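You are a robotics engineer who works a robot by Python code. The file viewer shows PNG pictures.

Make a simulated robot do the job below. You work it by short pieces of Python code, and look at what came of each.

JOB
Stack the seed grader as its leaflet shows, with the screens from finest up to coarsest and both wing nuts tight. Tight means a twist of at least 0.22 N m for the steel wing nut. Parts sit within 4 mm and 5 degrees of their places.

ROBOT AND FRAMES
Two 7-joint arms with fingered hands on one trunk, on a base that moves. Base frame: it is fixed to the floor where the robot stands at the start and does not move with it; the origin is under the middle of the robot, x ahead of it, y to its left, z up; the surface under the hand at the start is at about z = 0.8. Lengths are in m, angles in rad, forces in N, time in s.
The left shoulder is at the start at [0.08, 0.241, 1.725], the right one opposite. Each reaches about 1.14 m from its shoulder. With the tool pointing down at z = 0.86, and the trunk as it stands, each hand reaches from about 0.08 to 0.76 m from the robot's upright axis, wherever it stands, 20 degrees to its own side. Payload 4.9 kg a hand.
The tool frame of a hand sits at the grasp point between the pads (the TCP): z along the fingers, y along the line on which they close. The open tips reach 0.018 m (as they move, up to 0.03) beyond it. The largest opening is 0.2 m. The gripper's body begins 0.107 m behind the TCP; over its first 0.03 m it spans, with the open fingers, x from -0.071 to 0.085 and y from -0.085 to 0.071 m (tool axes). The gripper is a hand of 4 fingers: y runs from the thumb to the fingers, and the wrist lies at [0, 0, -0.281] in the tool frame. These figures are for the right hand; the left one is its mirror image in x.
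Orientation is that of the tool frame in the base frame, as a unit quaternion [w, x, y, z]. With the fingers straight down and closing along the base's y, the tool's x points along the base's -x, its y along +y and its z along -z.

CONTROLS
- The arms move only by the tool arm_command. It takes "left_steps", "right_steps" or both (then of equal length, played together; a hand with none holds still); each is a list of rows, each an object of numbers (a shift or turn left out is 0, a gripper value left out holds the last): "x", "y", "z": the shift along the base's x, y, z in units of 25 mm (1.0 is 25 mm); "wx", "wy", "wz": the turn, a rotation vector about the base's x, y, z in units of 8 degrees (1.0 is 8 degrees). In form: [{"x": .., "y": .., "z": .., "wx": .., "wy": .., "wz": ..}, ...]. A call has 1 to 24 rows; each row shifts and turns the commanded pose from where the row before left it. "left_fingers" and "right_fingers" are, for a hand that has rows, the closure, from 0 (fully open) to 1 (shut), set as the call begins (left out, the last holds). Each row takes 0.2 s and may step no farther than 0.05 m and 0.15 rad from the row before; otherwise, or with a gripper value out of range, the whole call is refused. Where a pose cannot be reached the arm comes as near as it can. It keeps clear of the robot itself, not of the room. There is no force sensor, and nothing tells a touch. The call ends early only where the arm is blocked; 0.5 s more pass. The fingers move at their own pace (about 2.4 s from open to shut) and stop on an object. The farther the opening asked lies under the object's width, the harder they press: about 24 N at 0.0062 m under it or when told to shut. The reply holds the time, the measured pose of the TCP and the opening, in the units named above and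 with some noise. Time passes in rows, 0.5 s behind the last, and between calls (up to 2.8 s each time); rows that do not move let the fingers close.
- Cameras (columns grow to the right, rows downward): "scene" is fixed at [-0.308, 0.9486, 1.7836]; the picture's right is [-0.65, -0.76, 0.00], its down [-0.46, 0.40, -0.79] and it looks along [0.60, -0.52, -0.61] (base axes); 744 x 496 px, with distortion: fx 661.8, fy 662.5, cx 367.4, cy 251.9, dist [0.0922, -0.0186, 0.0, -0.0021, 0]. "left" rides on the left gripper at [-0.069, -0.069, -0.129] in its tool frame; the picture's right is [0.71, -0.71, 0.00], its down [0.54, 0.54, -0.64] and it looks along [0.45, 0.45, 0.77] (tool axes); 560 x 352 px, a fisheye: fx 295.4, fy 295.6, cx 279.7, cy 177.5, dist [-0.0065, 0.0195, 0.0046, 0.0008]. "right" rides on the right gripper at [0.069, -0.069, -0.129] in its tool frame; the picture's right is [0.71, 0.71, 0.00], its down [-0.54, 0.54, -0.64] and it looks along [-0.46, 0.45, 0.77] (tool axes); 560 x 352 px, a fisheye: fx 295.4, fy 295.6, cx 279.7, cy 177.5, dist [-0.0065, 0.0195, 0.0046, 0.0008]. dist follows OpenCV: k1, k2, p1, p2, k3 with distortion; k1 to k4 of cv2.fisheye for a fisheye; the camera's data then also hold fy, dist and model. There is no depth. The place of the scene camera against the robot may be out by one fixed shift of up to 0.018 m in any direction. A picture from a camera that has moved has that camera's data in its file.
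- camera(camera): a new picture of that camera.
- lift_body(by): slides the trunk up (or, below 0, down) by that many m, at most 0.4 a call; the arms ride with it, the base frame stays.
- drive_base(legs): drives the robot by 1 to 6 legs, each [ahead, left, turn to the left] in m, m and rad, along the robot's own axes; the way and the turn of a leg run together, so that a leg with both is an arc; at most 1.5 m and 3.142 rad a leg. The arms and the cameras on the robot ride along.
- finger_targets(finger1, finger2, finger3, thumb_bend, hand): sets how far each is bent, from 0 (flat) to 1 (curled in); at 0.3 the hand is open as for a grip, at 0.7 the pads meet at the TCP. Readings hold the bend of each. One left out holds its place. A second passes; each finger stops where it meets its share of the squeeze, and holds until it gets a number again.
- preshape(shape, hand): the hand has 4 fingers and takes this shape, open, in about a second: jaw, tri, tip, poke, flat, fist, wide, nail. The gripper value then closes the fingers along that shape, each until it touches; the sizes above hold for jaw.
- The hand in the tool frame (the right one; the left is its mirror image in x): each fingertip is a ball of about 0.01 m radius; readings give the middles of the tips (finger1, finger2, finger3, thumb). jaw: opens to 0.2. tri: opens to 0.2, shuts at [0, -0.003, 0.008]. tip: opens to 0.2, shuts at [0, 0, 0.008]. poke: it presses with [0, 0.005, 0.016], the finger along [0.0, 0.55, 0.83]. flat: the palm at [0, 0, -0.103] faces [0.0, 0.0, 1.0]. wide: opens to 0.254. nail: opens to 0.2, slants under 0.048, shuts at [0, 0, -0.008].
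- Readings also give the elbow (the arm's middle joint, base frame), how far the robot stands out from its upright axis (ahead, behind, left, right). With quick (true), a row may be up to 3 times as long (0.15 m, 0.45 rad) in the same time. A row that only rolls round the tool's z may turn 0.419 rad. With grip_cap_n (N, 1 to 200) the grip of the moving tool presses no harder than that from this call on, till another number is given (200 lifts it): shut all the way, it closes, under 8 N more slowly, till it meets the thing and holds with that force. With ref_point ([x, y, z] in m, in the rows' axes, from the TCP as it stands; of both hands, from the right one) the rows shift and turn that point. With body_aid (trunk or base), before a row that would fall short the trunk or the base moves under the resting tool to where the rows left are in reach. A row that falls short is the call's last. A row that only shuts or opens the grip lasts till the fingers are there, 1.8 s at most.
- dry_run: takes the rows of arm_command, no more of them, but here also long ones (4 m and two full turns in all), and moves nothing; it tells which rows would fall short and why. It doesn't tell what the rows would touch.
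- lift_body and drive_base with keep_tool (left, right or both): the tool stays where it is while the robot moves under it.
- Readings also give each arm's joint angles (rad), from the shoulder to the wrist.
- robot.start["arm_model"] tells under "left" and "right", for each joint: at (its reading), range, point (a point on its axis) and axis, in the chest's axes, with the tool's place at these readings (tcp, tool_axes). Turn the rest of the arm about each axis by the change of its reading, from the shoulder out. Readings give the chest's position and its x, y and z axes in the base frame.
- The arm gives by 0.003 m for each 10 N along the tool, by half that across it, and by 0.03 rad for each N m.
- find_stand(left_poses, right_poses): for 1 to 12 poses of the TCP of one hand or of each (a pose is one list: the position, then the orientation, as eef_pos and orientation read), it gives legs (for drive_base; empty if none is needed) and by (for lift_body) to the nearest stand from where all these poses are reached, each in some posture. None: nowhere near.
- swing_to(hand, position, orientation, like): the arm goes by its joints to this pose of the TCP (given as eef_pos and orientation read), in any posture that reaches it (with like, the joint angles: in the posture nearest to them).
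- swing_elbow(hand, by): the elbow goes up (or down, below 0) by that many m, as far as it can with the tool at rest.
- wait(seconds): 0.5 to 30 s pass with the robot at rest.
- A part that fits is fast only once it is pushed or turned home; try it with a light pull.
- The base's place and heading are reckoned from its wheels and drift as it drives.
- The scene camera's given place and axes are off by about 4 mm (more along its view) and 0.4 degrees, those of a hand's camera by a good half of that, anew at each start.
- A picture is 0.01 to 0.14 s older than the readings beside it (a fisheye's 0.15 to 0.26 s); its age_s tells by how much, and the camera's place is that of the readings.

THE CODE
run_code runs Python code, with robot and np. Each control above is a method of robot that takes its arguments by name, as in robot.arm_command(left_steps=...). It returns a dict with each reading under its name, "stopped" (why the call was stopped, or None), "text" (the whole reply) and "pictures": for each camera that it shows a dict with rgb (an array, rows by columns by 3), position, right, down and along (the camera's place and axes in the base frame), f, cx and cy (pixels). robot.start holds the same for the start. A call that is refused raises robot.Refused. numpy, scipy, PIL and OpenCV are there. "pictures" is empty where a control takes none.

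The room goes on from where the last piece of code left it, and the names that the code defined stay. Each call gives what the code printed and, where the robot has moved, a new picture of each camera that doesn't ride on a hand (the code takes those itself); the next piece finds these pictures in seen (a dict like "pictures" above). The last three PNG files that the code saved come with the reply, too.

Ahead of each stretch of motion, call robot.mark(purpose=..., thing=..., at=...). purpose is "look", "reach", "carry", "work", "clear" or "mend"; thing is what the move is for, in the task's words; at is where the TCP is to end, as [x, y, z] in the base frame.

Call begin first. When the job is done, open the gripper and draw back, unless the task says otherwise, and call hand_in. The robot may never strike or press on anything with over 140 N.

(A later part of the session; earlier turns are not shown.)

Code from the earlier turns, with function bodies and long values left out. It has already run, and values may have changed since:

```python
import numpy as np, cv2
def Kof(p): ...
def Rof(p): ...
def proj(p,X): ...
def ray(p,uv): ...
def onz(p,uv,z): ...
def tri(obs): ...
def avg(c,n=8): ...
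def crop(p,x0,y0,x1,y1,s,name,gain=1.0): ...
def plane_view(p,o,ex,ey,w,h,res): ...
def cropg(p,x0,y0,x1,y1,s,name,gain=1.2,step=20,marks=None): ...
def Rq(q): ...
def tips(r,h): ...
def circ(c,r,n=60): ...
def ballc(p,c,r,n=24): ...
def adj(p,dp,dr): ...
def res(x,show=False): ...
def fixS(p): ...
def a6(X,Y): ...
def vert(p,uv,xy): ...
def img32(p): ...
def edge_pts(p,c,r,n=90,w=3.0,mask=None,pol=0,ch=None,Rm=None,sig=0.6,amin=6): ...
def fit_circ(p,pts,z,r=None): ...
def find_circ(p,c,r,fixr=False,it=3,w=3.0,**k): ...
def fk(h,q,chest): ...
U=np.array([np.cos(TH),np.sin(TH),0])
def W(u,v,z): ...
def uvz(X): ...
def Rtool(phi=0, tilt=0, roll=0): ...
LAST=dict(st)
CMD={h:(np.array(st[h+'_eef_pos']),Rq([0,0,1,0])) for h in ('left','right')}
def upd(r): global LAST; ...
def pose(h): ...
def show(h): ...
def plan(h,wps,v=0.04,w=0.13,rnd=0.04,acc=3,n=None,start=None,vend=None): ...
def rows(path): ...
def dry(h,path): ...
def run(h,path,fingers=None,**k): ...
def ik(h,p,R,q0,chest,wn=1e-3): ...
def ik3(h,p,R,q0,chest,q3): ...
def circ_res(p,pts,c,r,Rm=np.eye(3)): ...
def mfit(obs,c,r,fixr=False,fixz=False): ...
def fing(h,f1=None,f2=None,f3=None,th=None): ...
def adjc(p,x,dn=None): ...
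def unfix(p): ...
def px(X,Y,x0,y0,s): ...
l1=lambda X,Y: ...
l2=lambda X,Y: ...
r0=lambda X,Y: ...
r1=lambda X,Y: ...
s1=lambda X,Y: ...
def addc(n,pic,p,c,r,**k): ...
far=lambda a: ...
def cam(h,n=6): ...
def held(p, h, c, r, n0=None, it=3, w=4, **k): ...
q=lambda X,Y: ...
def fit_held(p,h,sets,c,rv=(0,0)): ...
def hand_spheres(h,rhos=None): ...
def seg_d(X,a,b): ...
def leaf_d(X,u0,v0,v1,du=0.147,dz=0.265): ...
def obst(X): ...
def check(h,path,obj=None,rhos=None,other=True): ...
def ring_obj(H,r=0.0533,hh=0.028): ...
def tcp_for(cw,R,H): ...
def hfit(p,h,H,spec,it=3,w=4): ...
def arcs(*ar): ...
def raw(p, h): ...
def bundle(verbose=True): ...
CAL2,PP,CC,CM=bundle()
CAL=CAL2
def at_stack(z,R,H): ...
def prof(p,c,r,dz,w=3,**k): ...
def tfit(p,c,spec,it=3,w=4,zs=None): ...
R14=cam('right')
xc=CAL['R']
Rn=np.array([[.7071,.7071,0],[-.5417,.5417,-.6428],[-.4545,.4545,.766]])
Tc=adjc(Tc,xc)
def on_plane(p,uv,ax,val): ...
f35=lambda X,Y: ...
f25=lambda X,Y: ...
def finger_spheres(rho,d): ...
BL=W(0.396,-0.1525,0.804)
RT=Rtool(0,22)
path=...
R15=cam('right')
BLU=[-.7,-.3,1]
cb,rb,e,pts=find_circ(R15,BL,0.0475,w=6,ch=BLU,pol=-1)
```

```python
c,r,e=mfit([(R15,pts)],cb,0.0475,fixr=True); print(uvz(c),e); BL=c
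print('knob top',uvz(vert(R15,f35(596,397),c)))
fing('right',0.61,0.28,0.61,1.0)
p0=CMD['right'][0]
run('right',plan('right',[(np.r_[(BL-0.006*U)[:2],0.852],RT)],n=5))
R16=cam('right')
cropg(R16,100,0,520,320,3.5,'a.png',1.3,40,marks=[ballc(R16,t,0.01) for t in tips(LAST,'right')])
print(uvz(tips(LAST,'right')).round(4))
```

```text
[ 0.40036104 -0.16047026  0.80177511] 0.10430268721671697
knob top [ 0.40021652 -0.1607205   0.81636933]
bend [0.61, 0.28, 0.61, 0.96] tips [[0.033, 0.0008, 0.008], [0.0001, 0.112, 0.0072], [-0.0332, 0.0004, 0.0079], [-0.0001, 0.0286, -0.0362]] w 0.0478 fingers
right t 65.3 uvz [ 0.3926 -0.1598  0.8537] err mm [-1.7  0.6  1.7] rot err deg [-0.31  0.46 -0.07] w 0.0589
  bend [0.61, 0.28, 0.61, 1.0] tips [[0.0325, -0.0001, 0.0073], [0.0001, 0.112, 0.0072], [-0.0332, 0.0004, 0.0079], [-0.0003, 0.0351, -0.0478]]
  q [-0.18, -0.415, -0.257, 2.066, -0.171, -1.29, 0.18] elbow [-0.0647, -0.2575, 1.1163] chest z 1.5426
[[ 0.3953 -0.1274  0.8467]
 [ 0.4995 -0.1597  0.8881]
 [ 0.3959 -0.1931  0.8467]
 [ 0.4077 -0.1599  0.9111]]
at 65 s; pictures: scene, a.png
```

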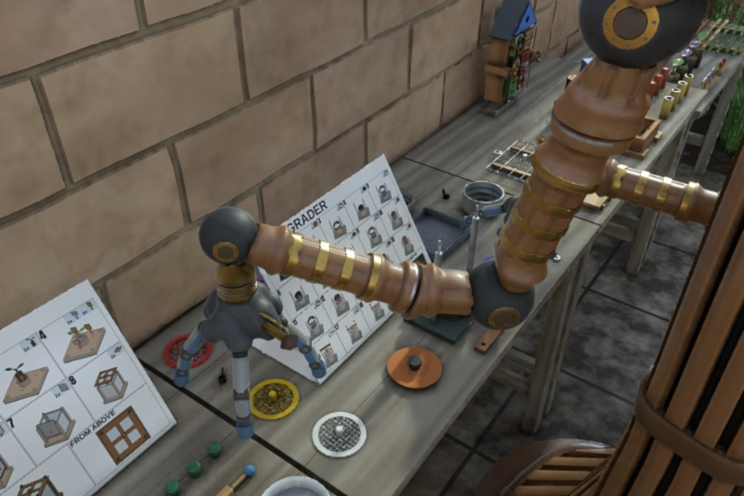

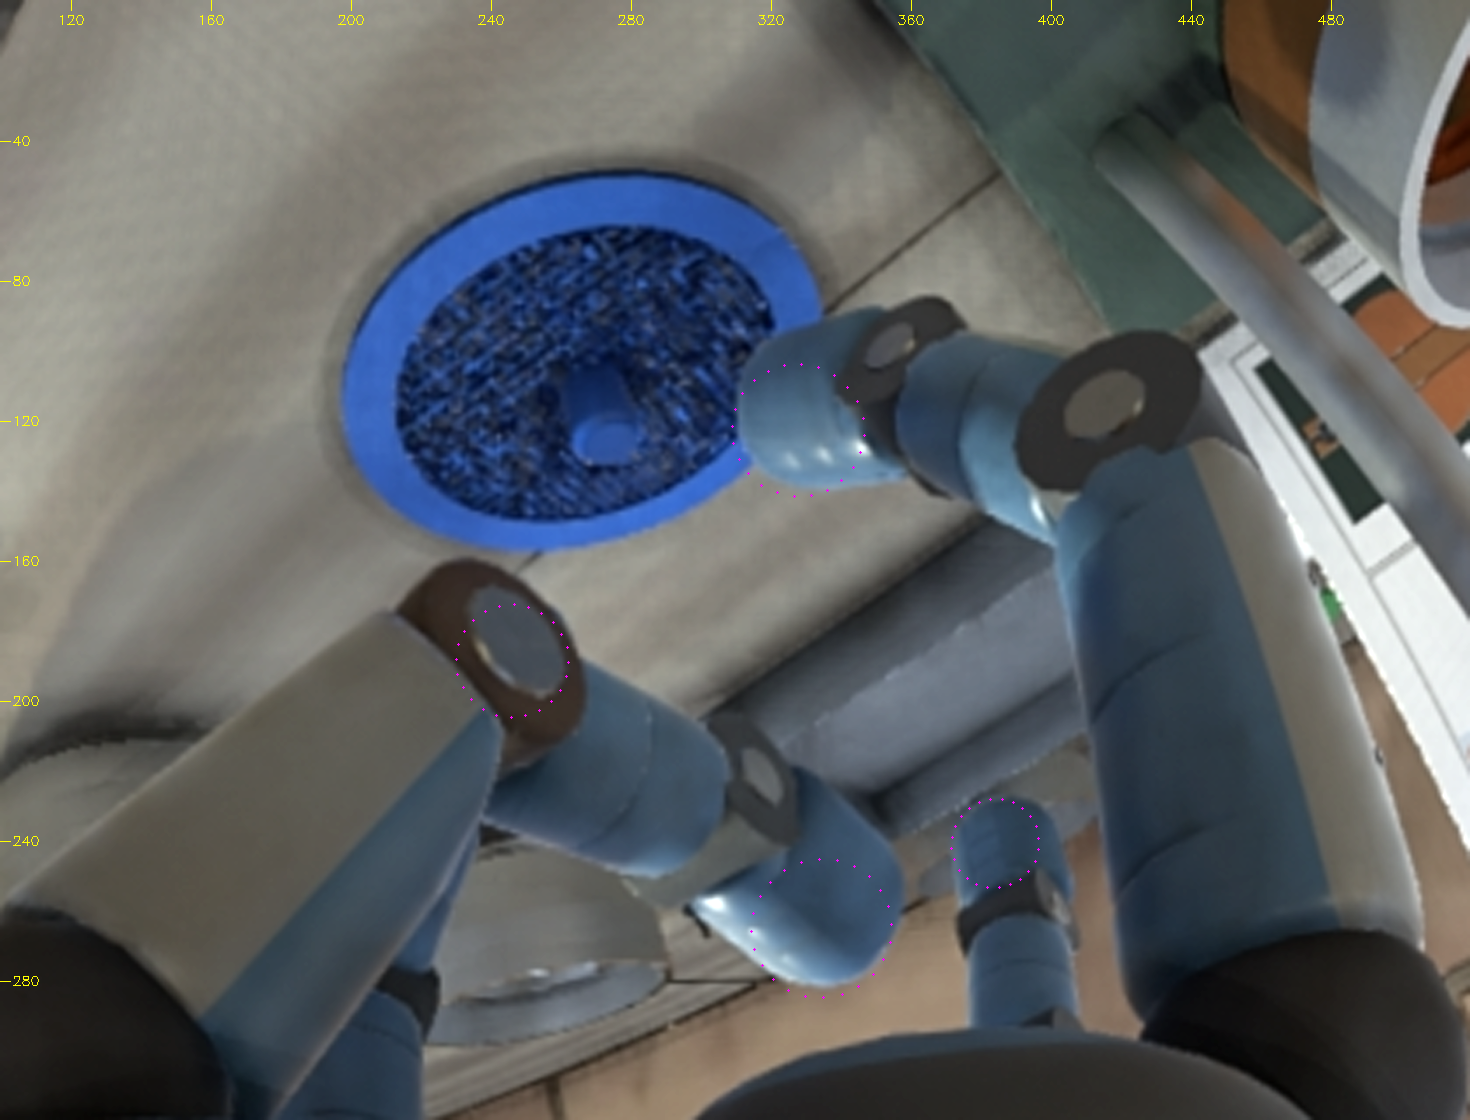

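```python
def screen_fit(p,c,ch,w=5,mask=None):
    c=np.array(c,float)
    for i in range(2):
        pts=edge_pts(p,c,0.0475,w=w if i==0 else 2,n=150,ch=ch,pol=-1,mask=mask); c,r,e=mfit([(p,pts)],c,0.0475,fixr=True)
    print('screen',uvz(c).round(4),round(e,2),len(pts)); return c
BL=screen_fit(R16,BL,BLU); print('knob top',uvz(vert(R16,f35(606,437),BL)))
def err(h): return pose(h)[0]-CMD[h][0]
tg=BL+[0,0,0.0108]-RT@[0,0,0.008]-err('right')*0.7
run('right',plan('right',[(tg,RT)],v=0.014))
print(uvz(tips(LAST,'right')).round(4))
fing('right',0.69,0.28,0.69,1.0)
R17=cam('right')
cropg(R17,170,60,400,260,6,'a.png',1.3,20,marks=[ballc(R17,t,0.01) for t in tips(LAST,'right')])
```

```text
screen [ 0.3997 -0.1616  0.8023] 0.1 131
knob top [ 0.39960182 -0.16177043  0.81558564]
right t 66.8 uvz [ 0.3971 -0.1602  0.8229] err mm [-0.8  1.8  3.6] rot err deg [-0.1   0.34  0.06] w 0.0583
  bend [0.61, 0.28, 0.61, 0.99] tips [[0.032, 0.0011, 0.0073], [0.0001, 0.112, 0.0072], [-0.0317, -0.0003, 0.0081], [-0.0003, 0.0354, -0.0491]]
  q [-0.176, -0.401, -0.246, 1.984, -0.164, -1.218, 0.18] elbow [-0.0594, -0.2561, 1.1166] chest z 1.5431
[[ 0.4008 -0.1282  0.8165]
 [ 0.5038 -0.1599  0.8576]
 [ 0.3998 -0.1919  0.8153]
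 [ 0.4119 -0.1604  0.8816]]
bend [0.64, 0.28, 0.67, 1.0] tips [[0.0248, 0.0001, 0.0078], [0.0001, 0.112, 0.0072], [-0.0172, -0.0004, 0.0088], [-0.0003, 0.0354, -0.0491]] w 0.0563 fingers
at 68 s; pictures: scene, a.png
```

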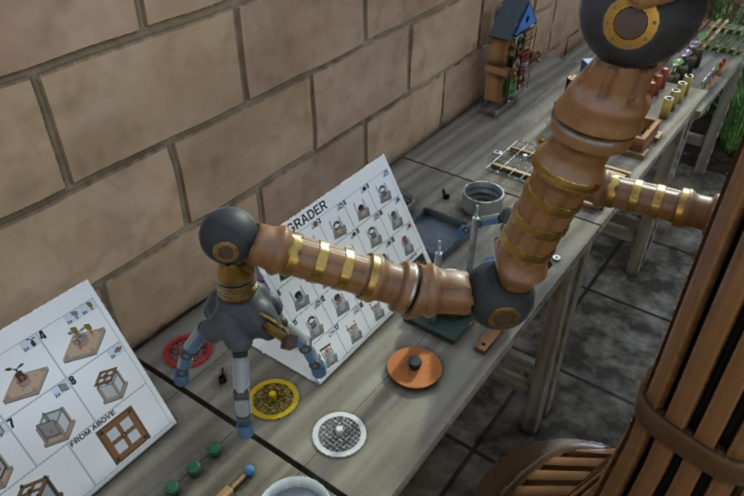

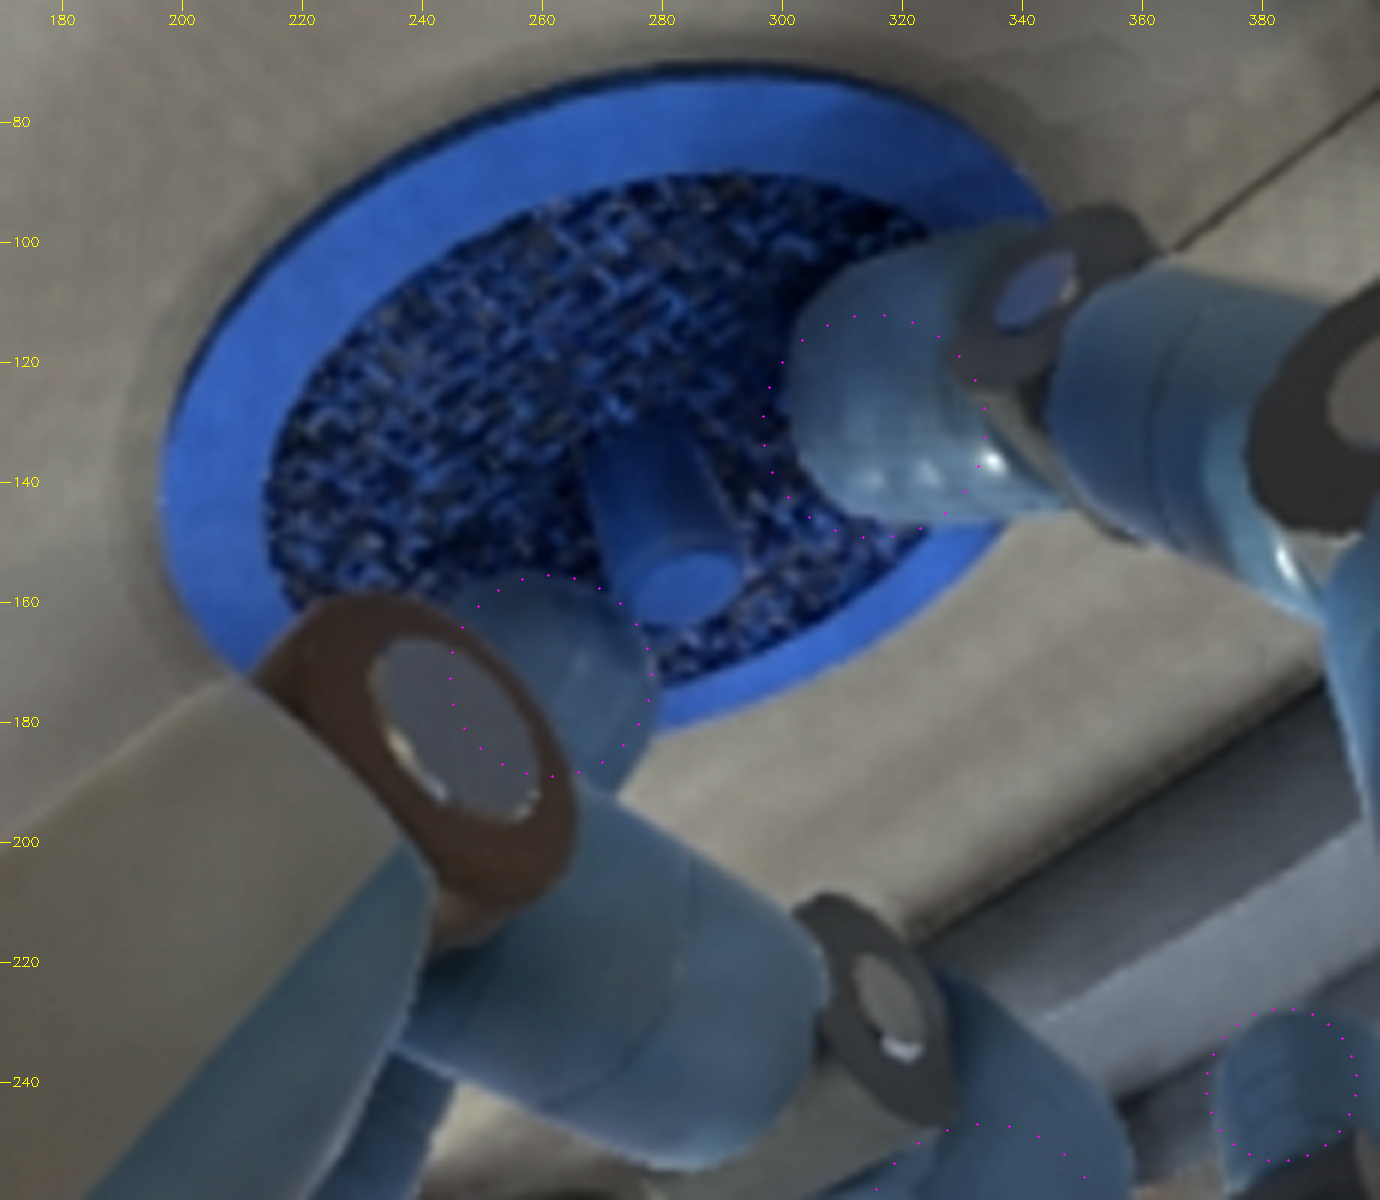

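```python
show('right')
c=screen_fit(R17,BL,BLU); kt=vert(R17,px(690,588,170,60,6),c); print('knob top',uvz(kt))
print('tips rel',uvz(tips(LAST,'right')-c).round(4))
```

```text
right t 67.9 uvz [ 0.3984 -0.1625  0.8235] err mm [ 0.5 -0.5  4.2] rot err deg [-0.27  0.2   0.03] w 0.0563
  bend [0.64, 0.28, 0.67, 1.0] tips [[0.0248, 0.0001, 0.0078], [0.0001, 0.112, 0.0072], [-0.0172, -0.0004, 0.0088], [-0.0003, 0.0354, -0.0491]]
  q [-0.176, -0.401, -0.246, 1.984, -0.164, -1.218, 0.18] elbow [-0.0572, -0.2538, 1.1125] chest z 1.543
screen [ 0.4012 -0.1618  0.8025] 0.19 100
knob top [ 0.40142577 -0.16136359  0.81759139]
tips rel [[ 2.000e-04  2.400e-02  1.360e-02]
 [ 1.039e-01 -4.000e-04  5.590e-02]
 [ 1.000e-04 -1.800e-02  1.270e-02]
 [ 1.180e-02 -7.000e-04  7.970e-02]]
at 68 s; pictures: none, as the robot has not moved
```

```python
upd(robot.wait(seconds=0.6)); show('right')
R17=cam('right'); c=screen_fit(R17,BL,BLU); print('tips rel',uvz(tips(LAST,'right')-c).round(4))
cropg(R17,170,60,400,260,6,'a.png',1.3,20,marks=[ballc(R17,t,0.01) for t in tips(LAST,'right')])
```

```text
right t 68.5 uvz [ 0.3983 -0.1624  0.8234] err mm [ 0.4 -0.4  4.1] rot err deg [-0.11  0.18  0.06] w 0.0563
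  bend [0.64, 0.28, 0.67, 1.0] tips [[0.0248, 0.0001, 0.0078], [0.0001, 0.112, 0.0072], [-0.0172, -0.0004, 0.0088], [-0.0003, 0.0354, -0.0491]]
  q [-0.176, -0.401, -0.246, 1.984, -0.162, -1.216, 0.18] elbow [-0.0572, -0.2538, 1.1125] chest z 1.543
screen [ 0.4011 -0.1618  0.8026] 0.14 100
tips rel [[ 1.000e-04  2.420e-02  1.350e-02]
 [ 1.038e-01 -3.000e-04  5.570e-02]
 [ 1.000e-04 -1.780e-02  1.250e-02]
 [ 1.180e-02 -8.000e-04  7.950e-02]]
at 68 s; pictures: scene, a.png
```

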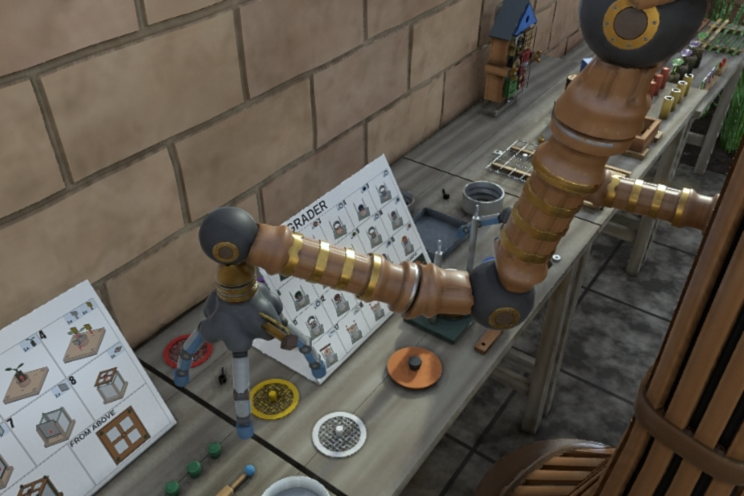

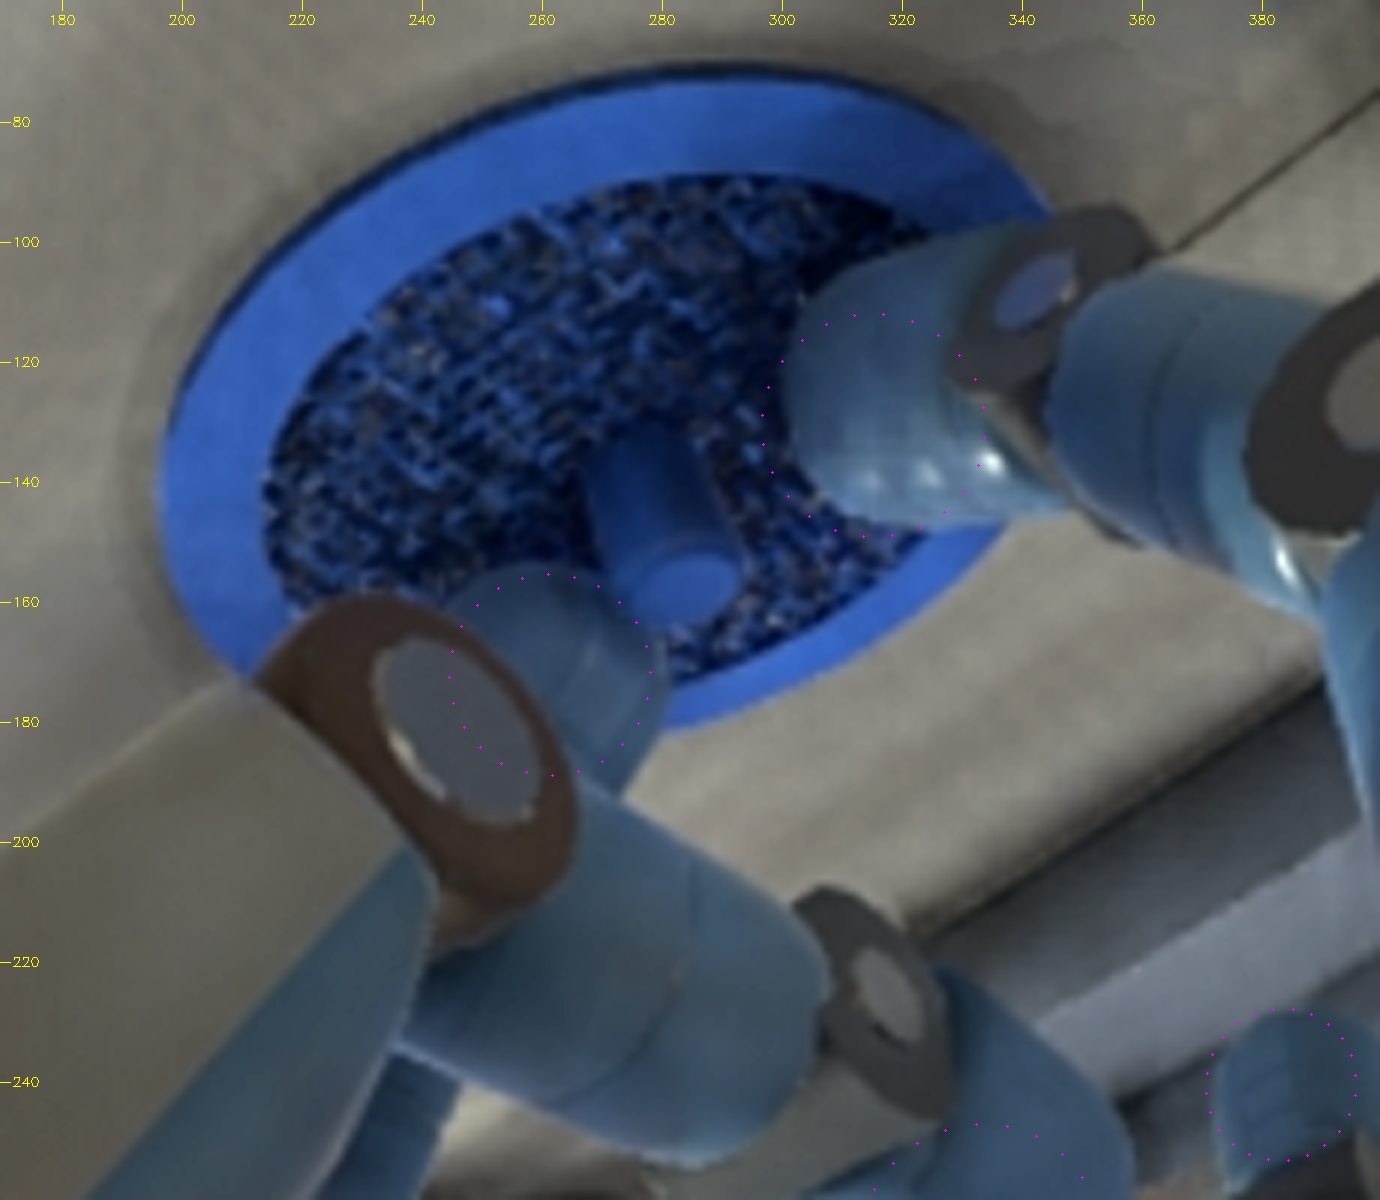

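```python
run('right',plan('right',[(CMD['right'][0]+[0,0,0.0035],None)],n=1))
R17=cam('right'); c=screen_fit(R17,BL,BLU); print('tips rel',uvz(tips(LAST,'right')-c).round(4))
cropg(R17,170,60,400,260,6,'a.png',1.3,20,marks=[ballc(R17,t,0.01) for t in tips(LAST,'right')])
```

```text
right t 69.1 uvz [ 0.3975 -0.1622  0.823 ] err mm [-0.4 -0.2  0.2] rot err deg [-0.24  0.37 -0.06] w 0.0569
  bend [0.64, 0.28, 0.69, 0.99] tips [[0.0231, -0.0004, 0.0081], [0.0001, 0.112, 0.0072], [-0.0112, -0.0003, 0.0074], [-0.0003, 0.0354, -0.0491]]
  q [-0.176, -0.4, -0.248, 1.99, -0.164, -1.225, 0.18] elbow [-0.0567, -0.2537, 1.1157] chest z 1.5427
screen [ 0.4004 -0.1606  0.8031] 0.12 98
tips rel [[-0.0002  0.0215  0.0122]
 [ 0.1039 -0.0015  0.0545]
 [-0.0004 -0.0128  0.013 ]
 [ 0.012  -0.0017  0.0786]]
at 69 s; pictures: scene, a.png
```

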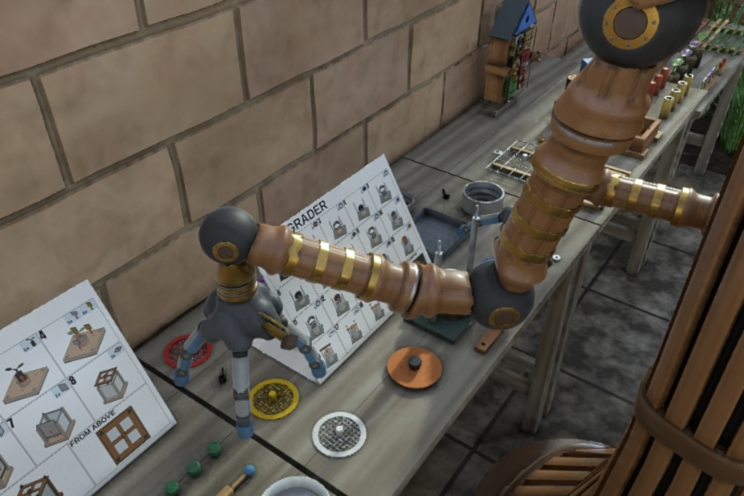

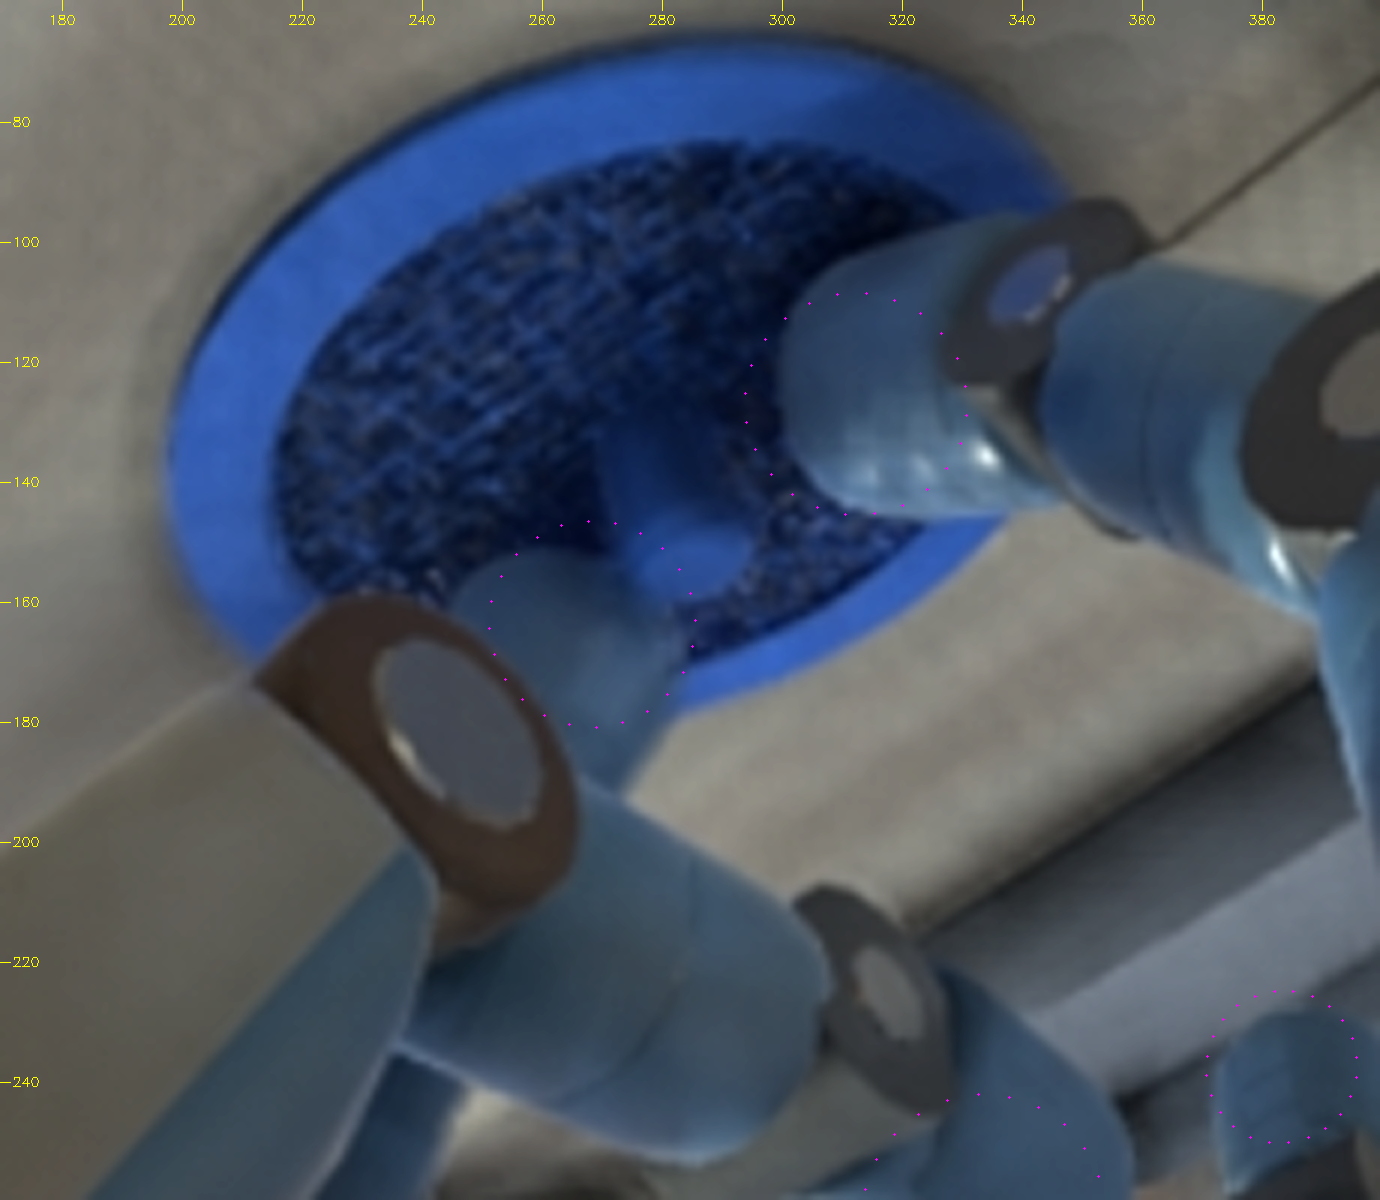

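```python
fing('right',0.695,0.28,0.695,1.0); show('right')
R17=cam('right'); P_,Rt=pose('right')
SSPEC=lambda ch,m=None:[(0.0475,0,dict(ch=ch,pol=-1,mask=m))]
c,Rm,sets,HELD=hfit(R17,'right',((BL-P_)@Rt,Rt.T),SSPEC(BLU),w=7)
cropg(R17,170,60,400,260,6,'a.png',1.3,20,marks=[ballc(R17,t,0.01) for t in tips(LAST,'right')]+[sets[0][0]])
```

```text
bend [0.67, 0.28, 0.68, 0.99] tips [[0.0135, -0.0002, 0.0111], [0.0001, 0.112, 0.0072], [-0.014, -0.0008, 0.0085], [-0.0001, 0.0342, -0.0491]] w 0.0552 fingers
right t 70.5 uvz [ 0.3973 -0.161   0.8252] err mm [-0.6  1.1  2.4] rot err deg [-0.15  0.44 -0.04] w 0.0552
  bend [0.67, 0.28, 0.68, 0.99] tips [[0.0135, -0.0002, 0.0111], [0.0001, 0.112, 0.0072], [-0.014, -0.0008, 0.0085], [-0.0001, 0.0342, -0.0491]]
  q [-0.176, -0.401, -0.248, 1.991, -0.164, -1.227, 0.18] elbow [-0.0567, -0.2537, 1.1157] chest z 1.5428
centre [ 0.4019 -0.1605  0.8042] in tool [ 0.0005 -0.0034  0.0212] normal lean deg (u,v) [-0.1  -0.16] res 0.19 [125]
at 70 s; pictures: scene, a.png
```

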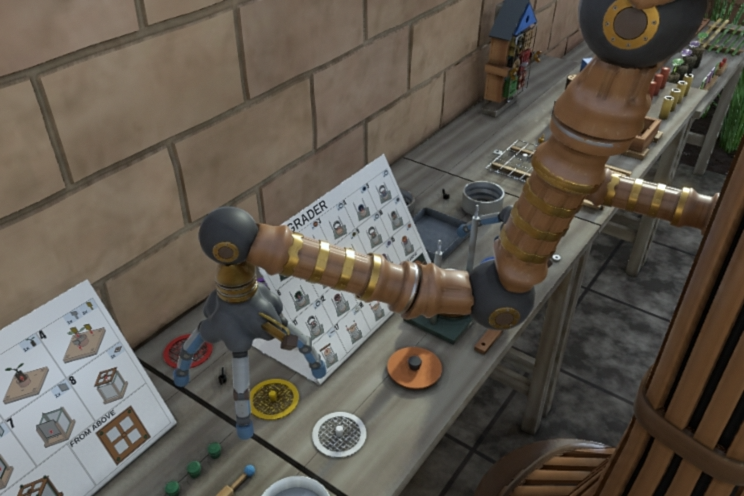

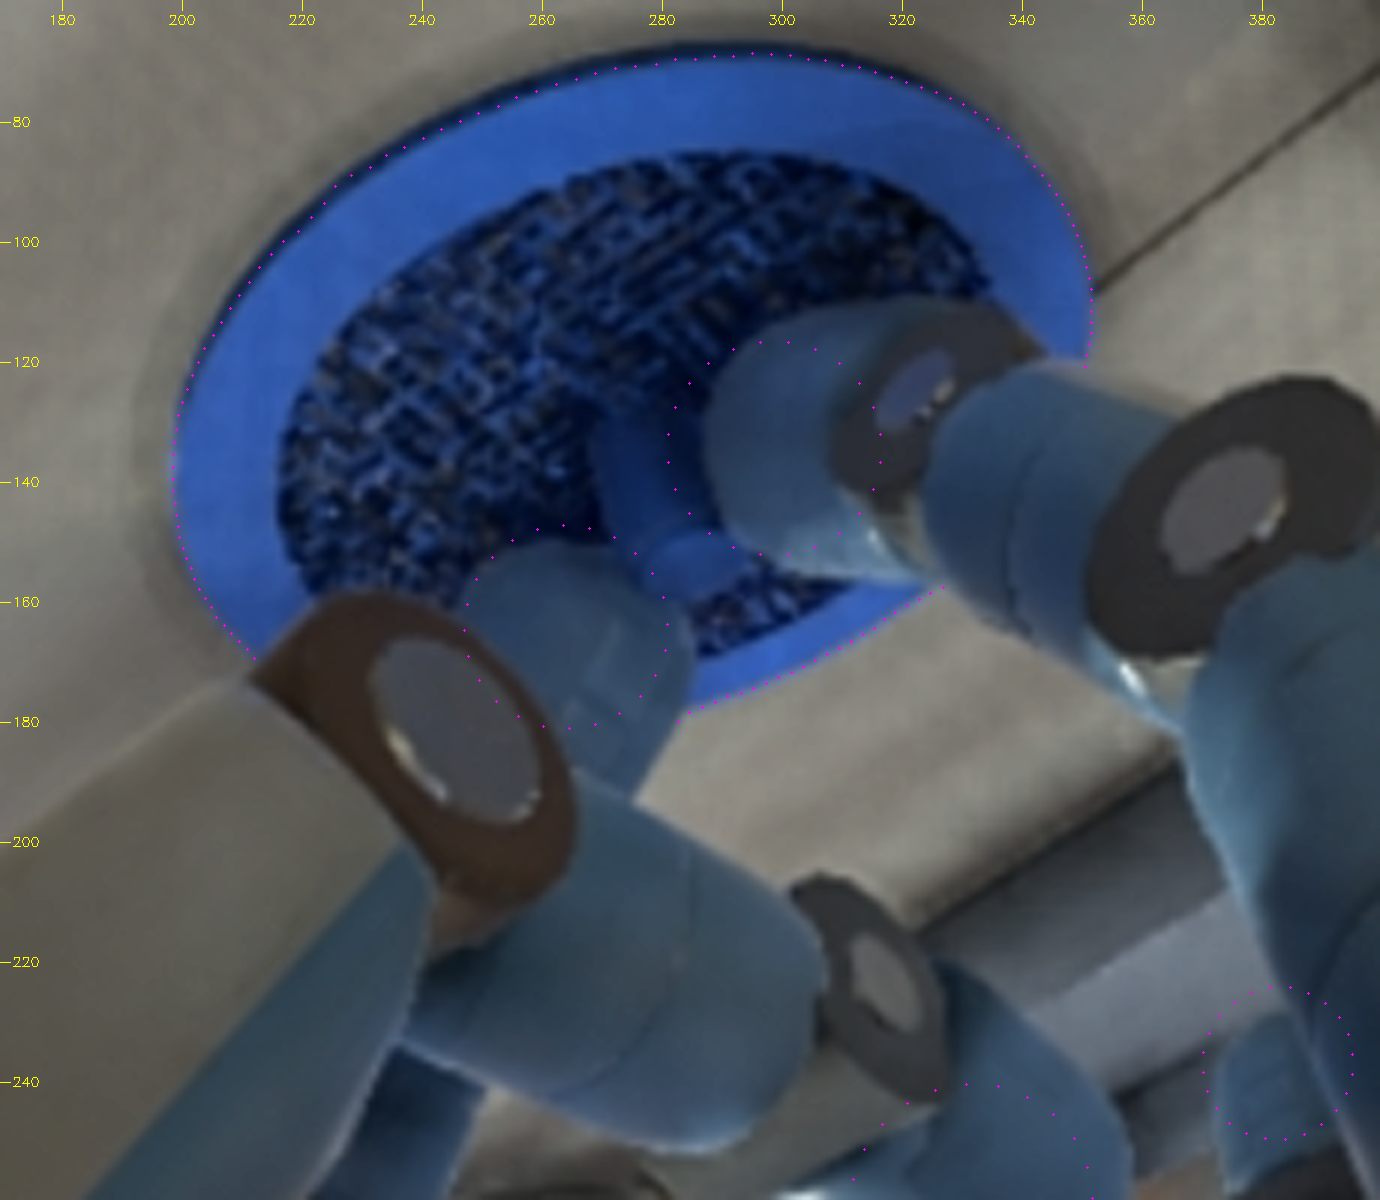

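```python
AX=W(0.4282,0.0198,0)
def disc_obj(H,r=0.0475):
    c,Rm=H; return np.array([np.r_[c+Rm@(x+[0,0,-0.001]),0.0015] for x in circ([0,0,0],r-0.0015,40)])
tg=at_stack(0.882,RT,HELD)
robot.mark(purpose='carry',thing='blue screen',at=list(at_stack(0.849,RT,HELD)))
p0=CMD['right'][0]
path=plan('right',[(p0+W(-0.003,0,0.04),None),(W(0.28,-0.12,0.905),None),(W(0.285,0.02,0.91),None),(tg,RT)],v=0.032,rnd=0.05)
check('right',path,disc_obj(HELD),rhos=[0.014,0.112,0.014,0.01]); dry('right',path);
check('right',[path[-1],(at_stack(0.865,RT,HELD),RT),(at_stack(0.847,RT,HELD),RT)],rhos=[0.014,0.112,0.014,0.01])
check('right',[path[-1],(at_stack(0.865,RT,HELD),RT),(at_stack(0.847,RT,HELD),RT)],rhos=[0.022,0.112,0.022,0.01])
```

```text
clear: {'hand-postA': (8, 17), 'hand-postB': (8, 17), 'hand-table': (5, 1), 'obj-postA': (20, 17), 'obj-postB': (19, 17), 'obj-table': (3, 1)} rows 17 q4 min 1.96 q6 -1.56..-1.23 q7 0.17..0.77
17 rows: every row is in reach
right fingertips at the last pose, as now bent (base frame): [[0.407, 0.132, 0.893], [0.511, 0.142, 0.939], [0.413, 0.104, 0.895], [0.419, 0.12, 0.962]]
clear: {'hand-postA': (8, 1), 'hand-postB': (8, 2), 'hand-leaflet': (25, 2)} rows 2 q4 min 1.88 q6 -1.52..-1.46 q7 0.67..0.68
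clear: {'hand-postA': (4, 2), 'hand-postB': (4, 1), 'hand-leaflet': (25, 2)} rows 2 q4 min 1.88 q6 -1.52..-1.46 q7 0.67..0.68
at 70 s; pictures: scene
```

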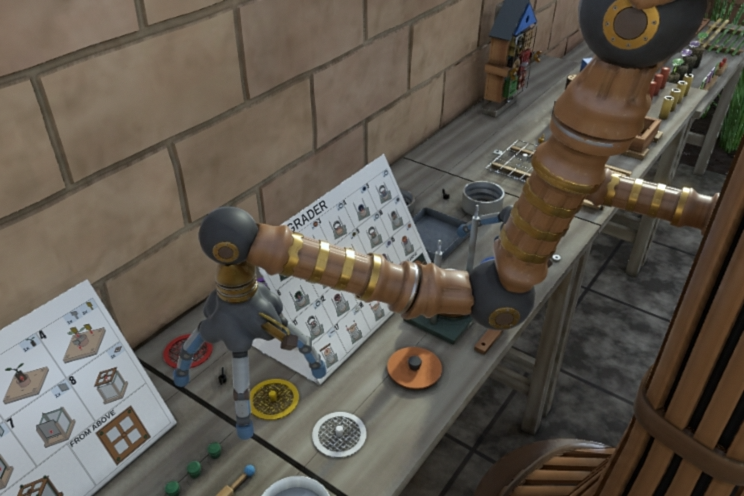

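```python
run('right',plan('right',[(p0+W(-0.003,0,0.04),None),(W(0.31,-0.135,0.895),None)],v=0.028,rnd=0.04))
R18=cam('right')
c,Rm,sets,HELD=hfit(R18,'right',HELD,SSPEC(BLU),w=8)
cropg(R18,150,40,420,260,5,'a.png',1.3,20,marks=[sets[0][0]])
```

```text
right t 72.3 uvz [ 0.3102 -0.136   0.8963] err mm [ 0.2 -1.   1.3] rot err deg [-0.15  0.26 -0.11] w 0.0504
  bend [0.71, 0.28, 0.7, 1.0] tips [[0.0104, 0.0013, 0.0063], [0.0001, 0.112, 0.0072], [-0.0085, 0.0012, 0.007], [-0.0001, 0.0342, -0.0491]]
  q [-0.215, -0.602, -0.318, 2.262, -0.269, -1.312, 0.234] elbow [-0.1391, -0.2774, 1.1523] chest z 1.5431
centre [ 0.1517 -0.0501  0.9908] in tool [ 0.0854 -0.1123 -0.1468] normal lean deg (u,v) [-0.  0.] res 0.0 []
Traceback (most recent call last):
  File "code59", line 5, in <module>
    cropg(R18,150,40,420,260,5,'a.png',1.3,20,marks=[sets[0][0]])
                                                     ~~~~^^^
IndexError: list index out of range
at 72 s; pictures: scene
```

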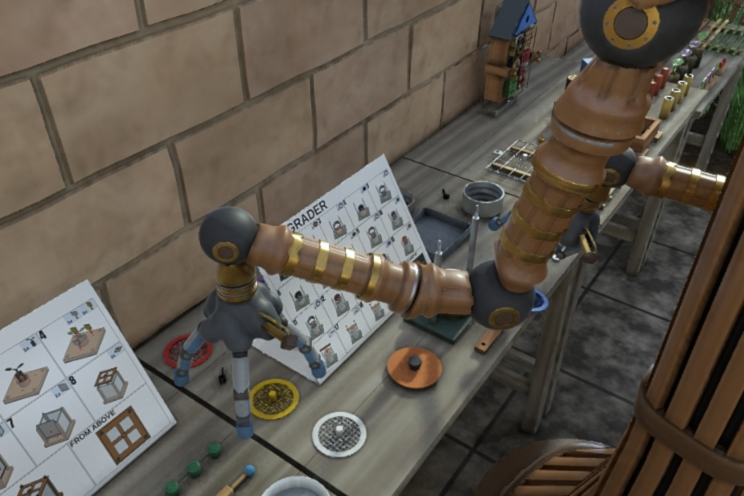

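```python
cropg(R18,0,0,560,352,2.6,'a.png',1.3,40)
Sx=adjc(avg('scene',8),CAL['S'])
cropg(Sx,470,200,620,360,8,'b.png',1.4,20)
```

```text
at 73 s; pictures: a.png, b.png
```

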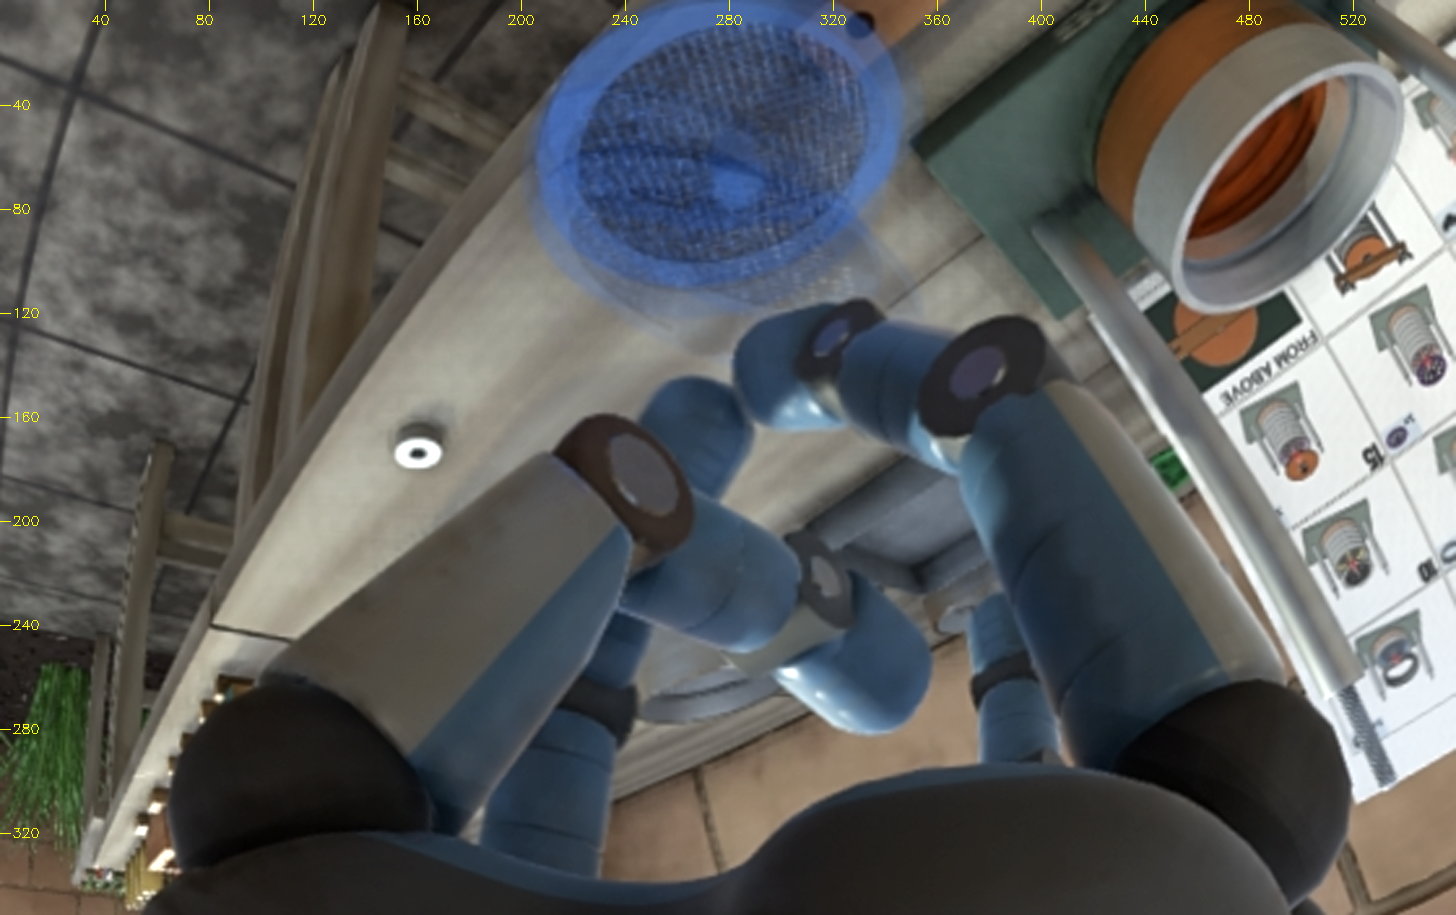

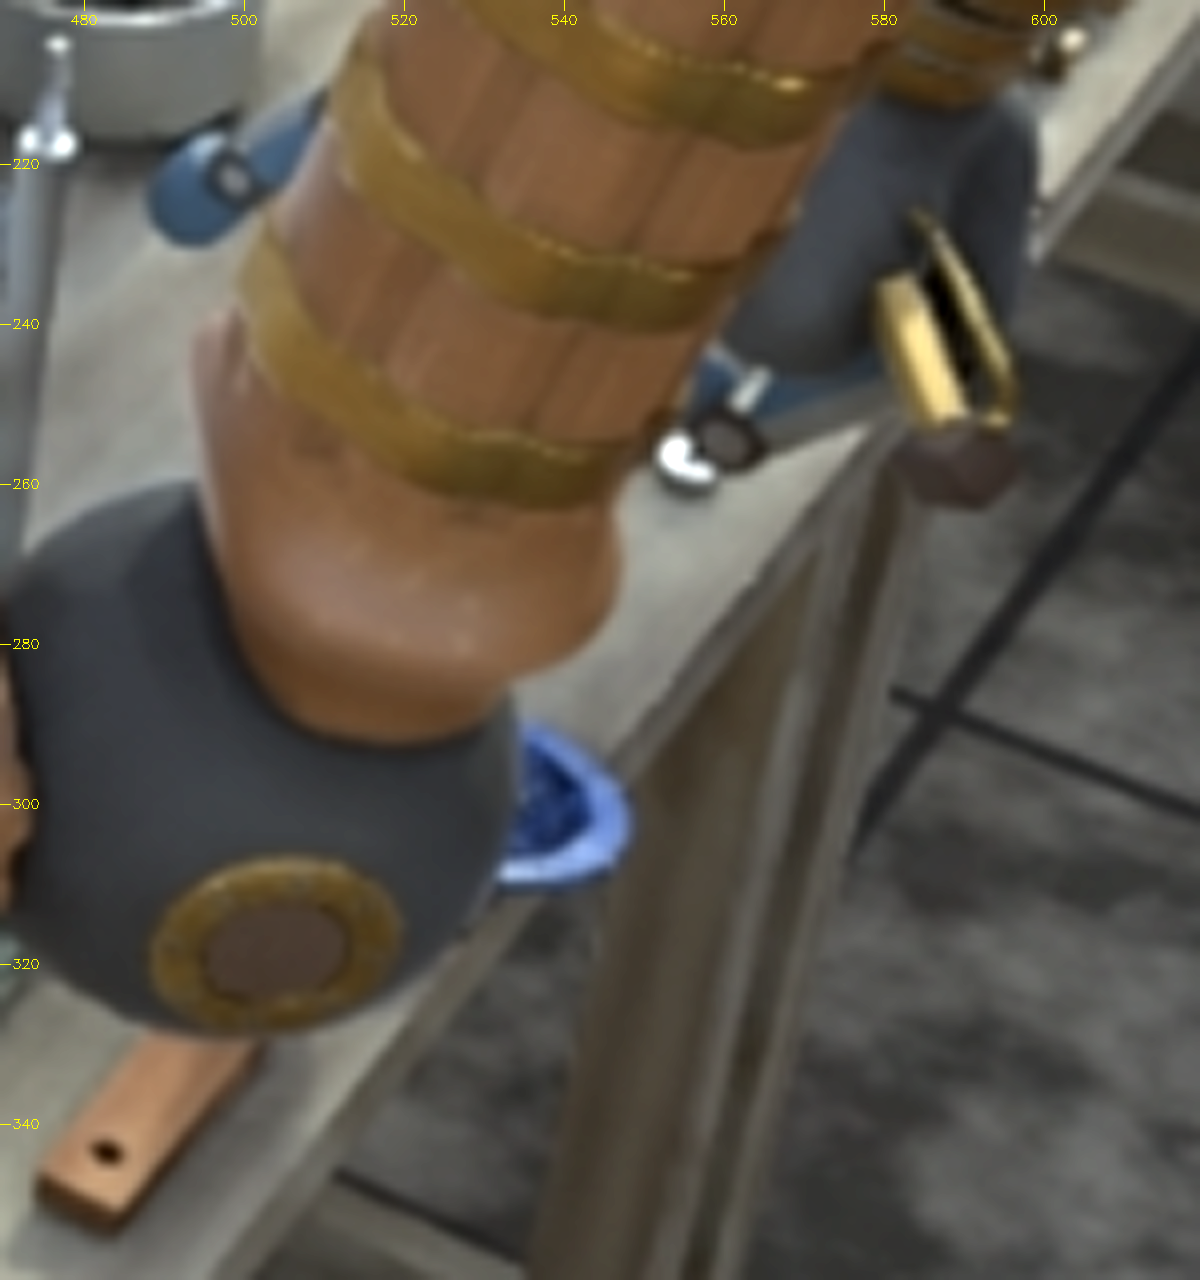

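```python
R19=cam('right')
cropg(R19,150,0,420,160,5.5,'a.png',1.3,20)
Sx=adjc(avg('scene',8),CAL['S'])
cropg(Sx,470,270,570,360,10,'b.png',1.4,20,marks=[proj(Sx,[PP['barh'],W(0.3134,0.0868,0.812)])])
P_,Rt=pose('right')
g=onz(R19,(280,50),0.81); print(uvz(g))
c,Rm,sets,H_=hfit(R19,'right',((g-P_)@Rt,Rt.T),SSPEC(BLU),w=10,it=4)
```

```text
[ 0.31189314 -0.1084964   0.81      ]
centre [ 0.3039 -0.0935  0.8155] in tool [ 0.0427 -0.0358  0.0725] normal lean deg (u,v) [-6.88 -7.73] res 0.1 [122]
at 73 s; pictures: a.png, b.png
```

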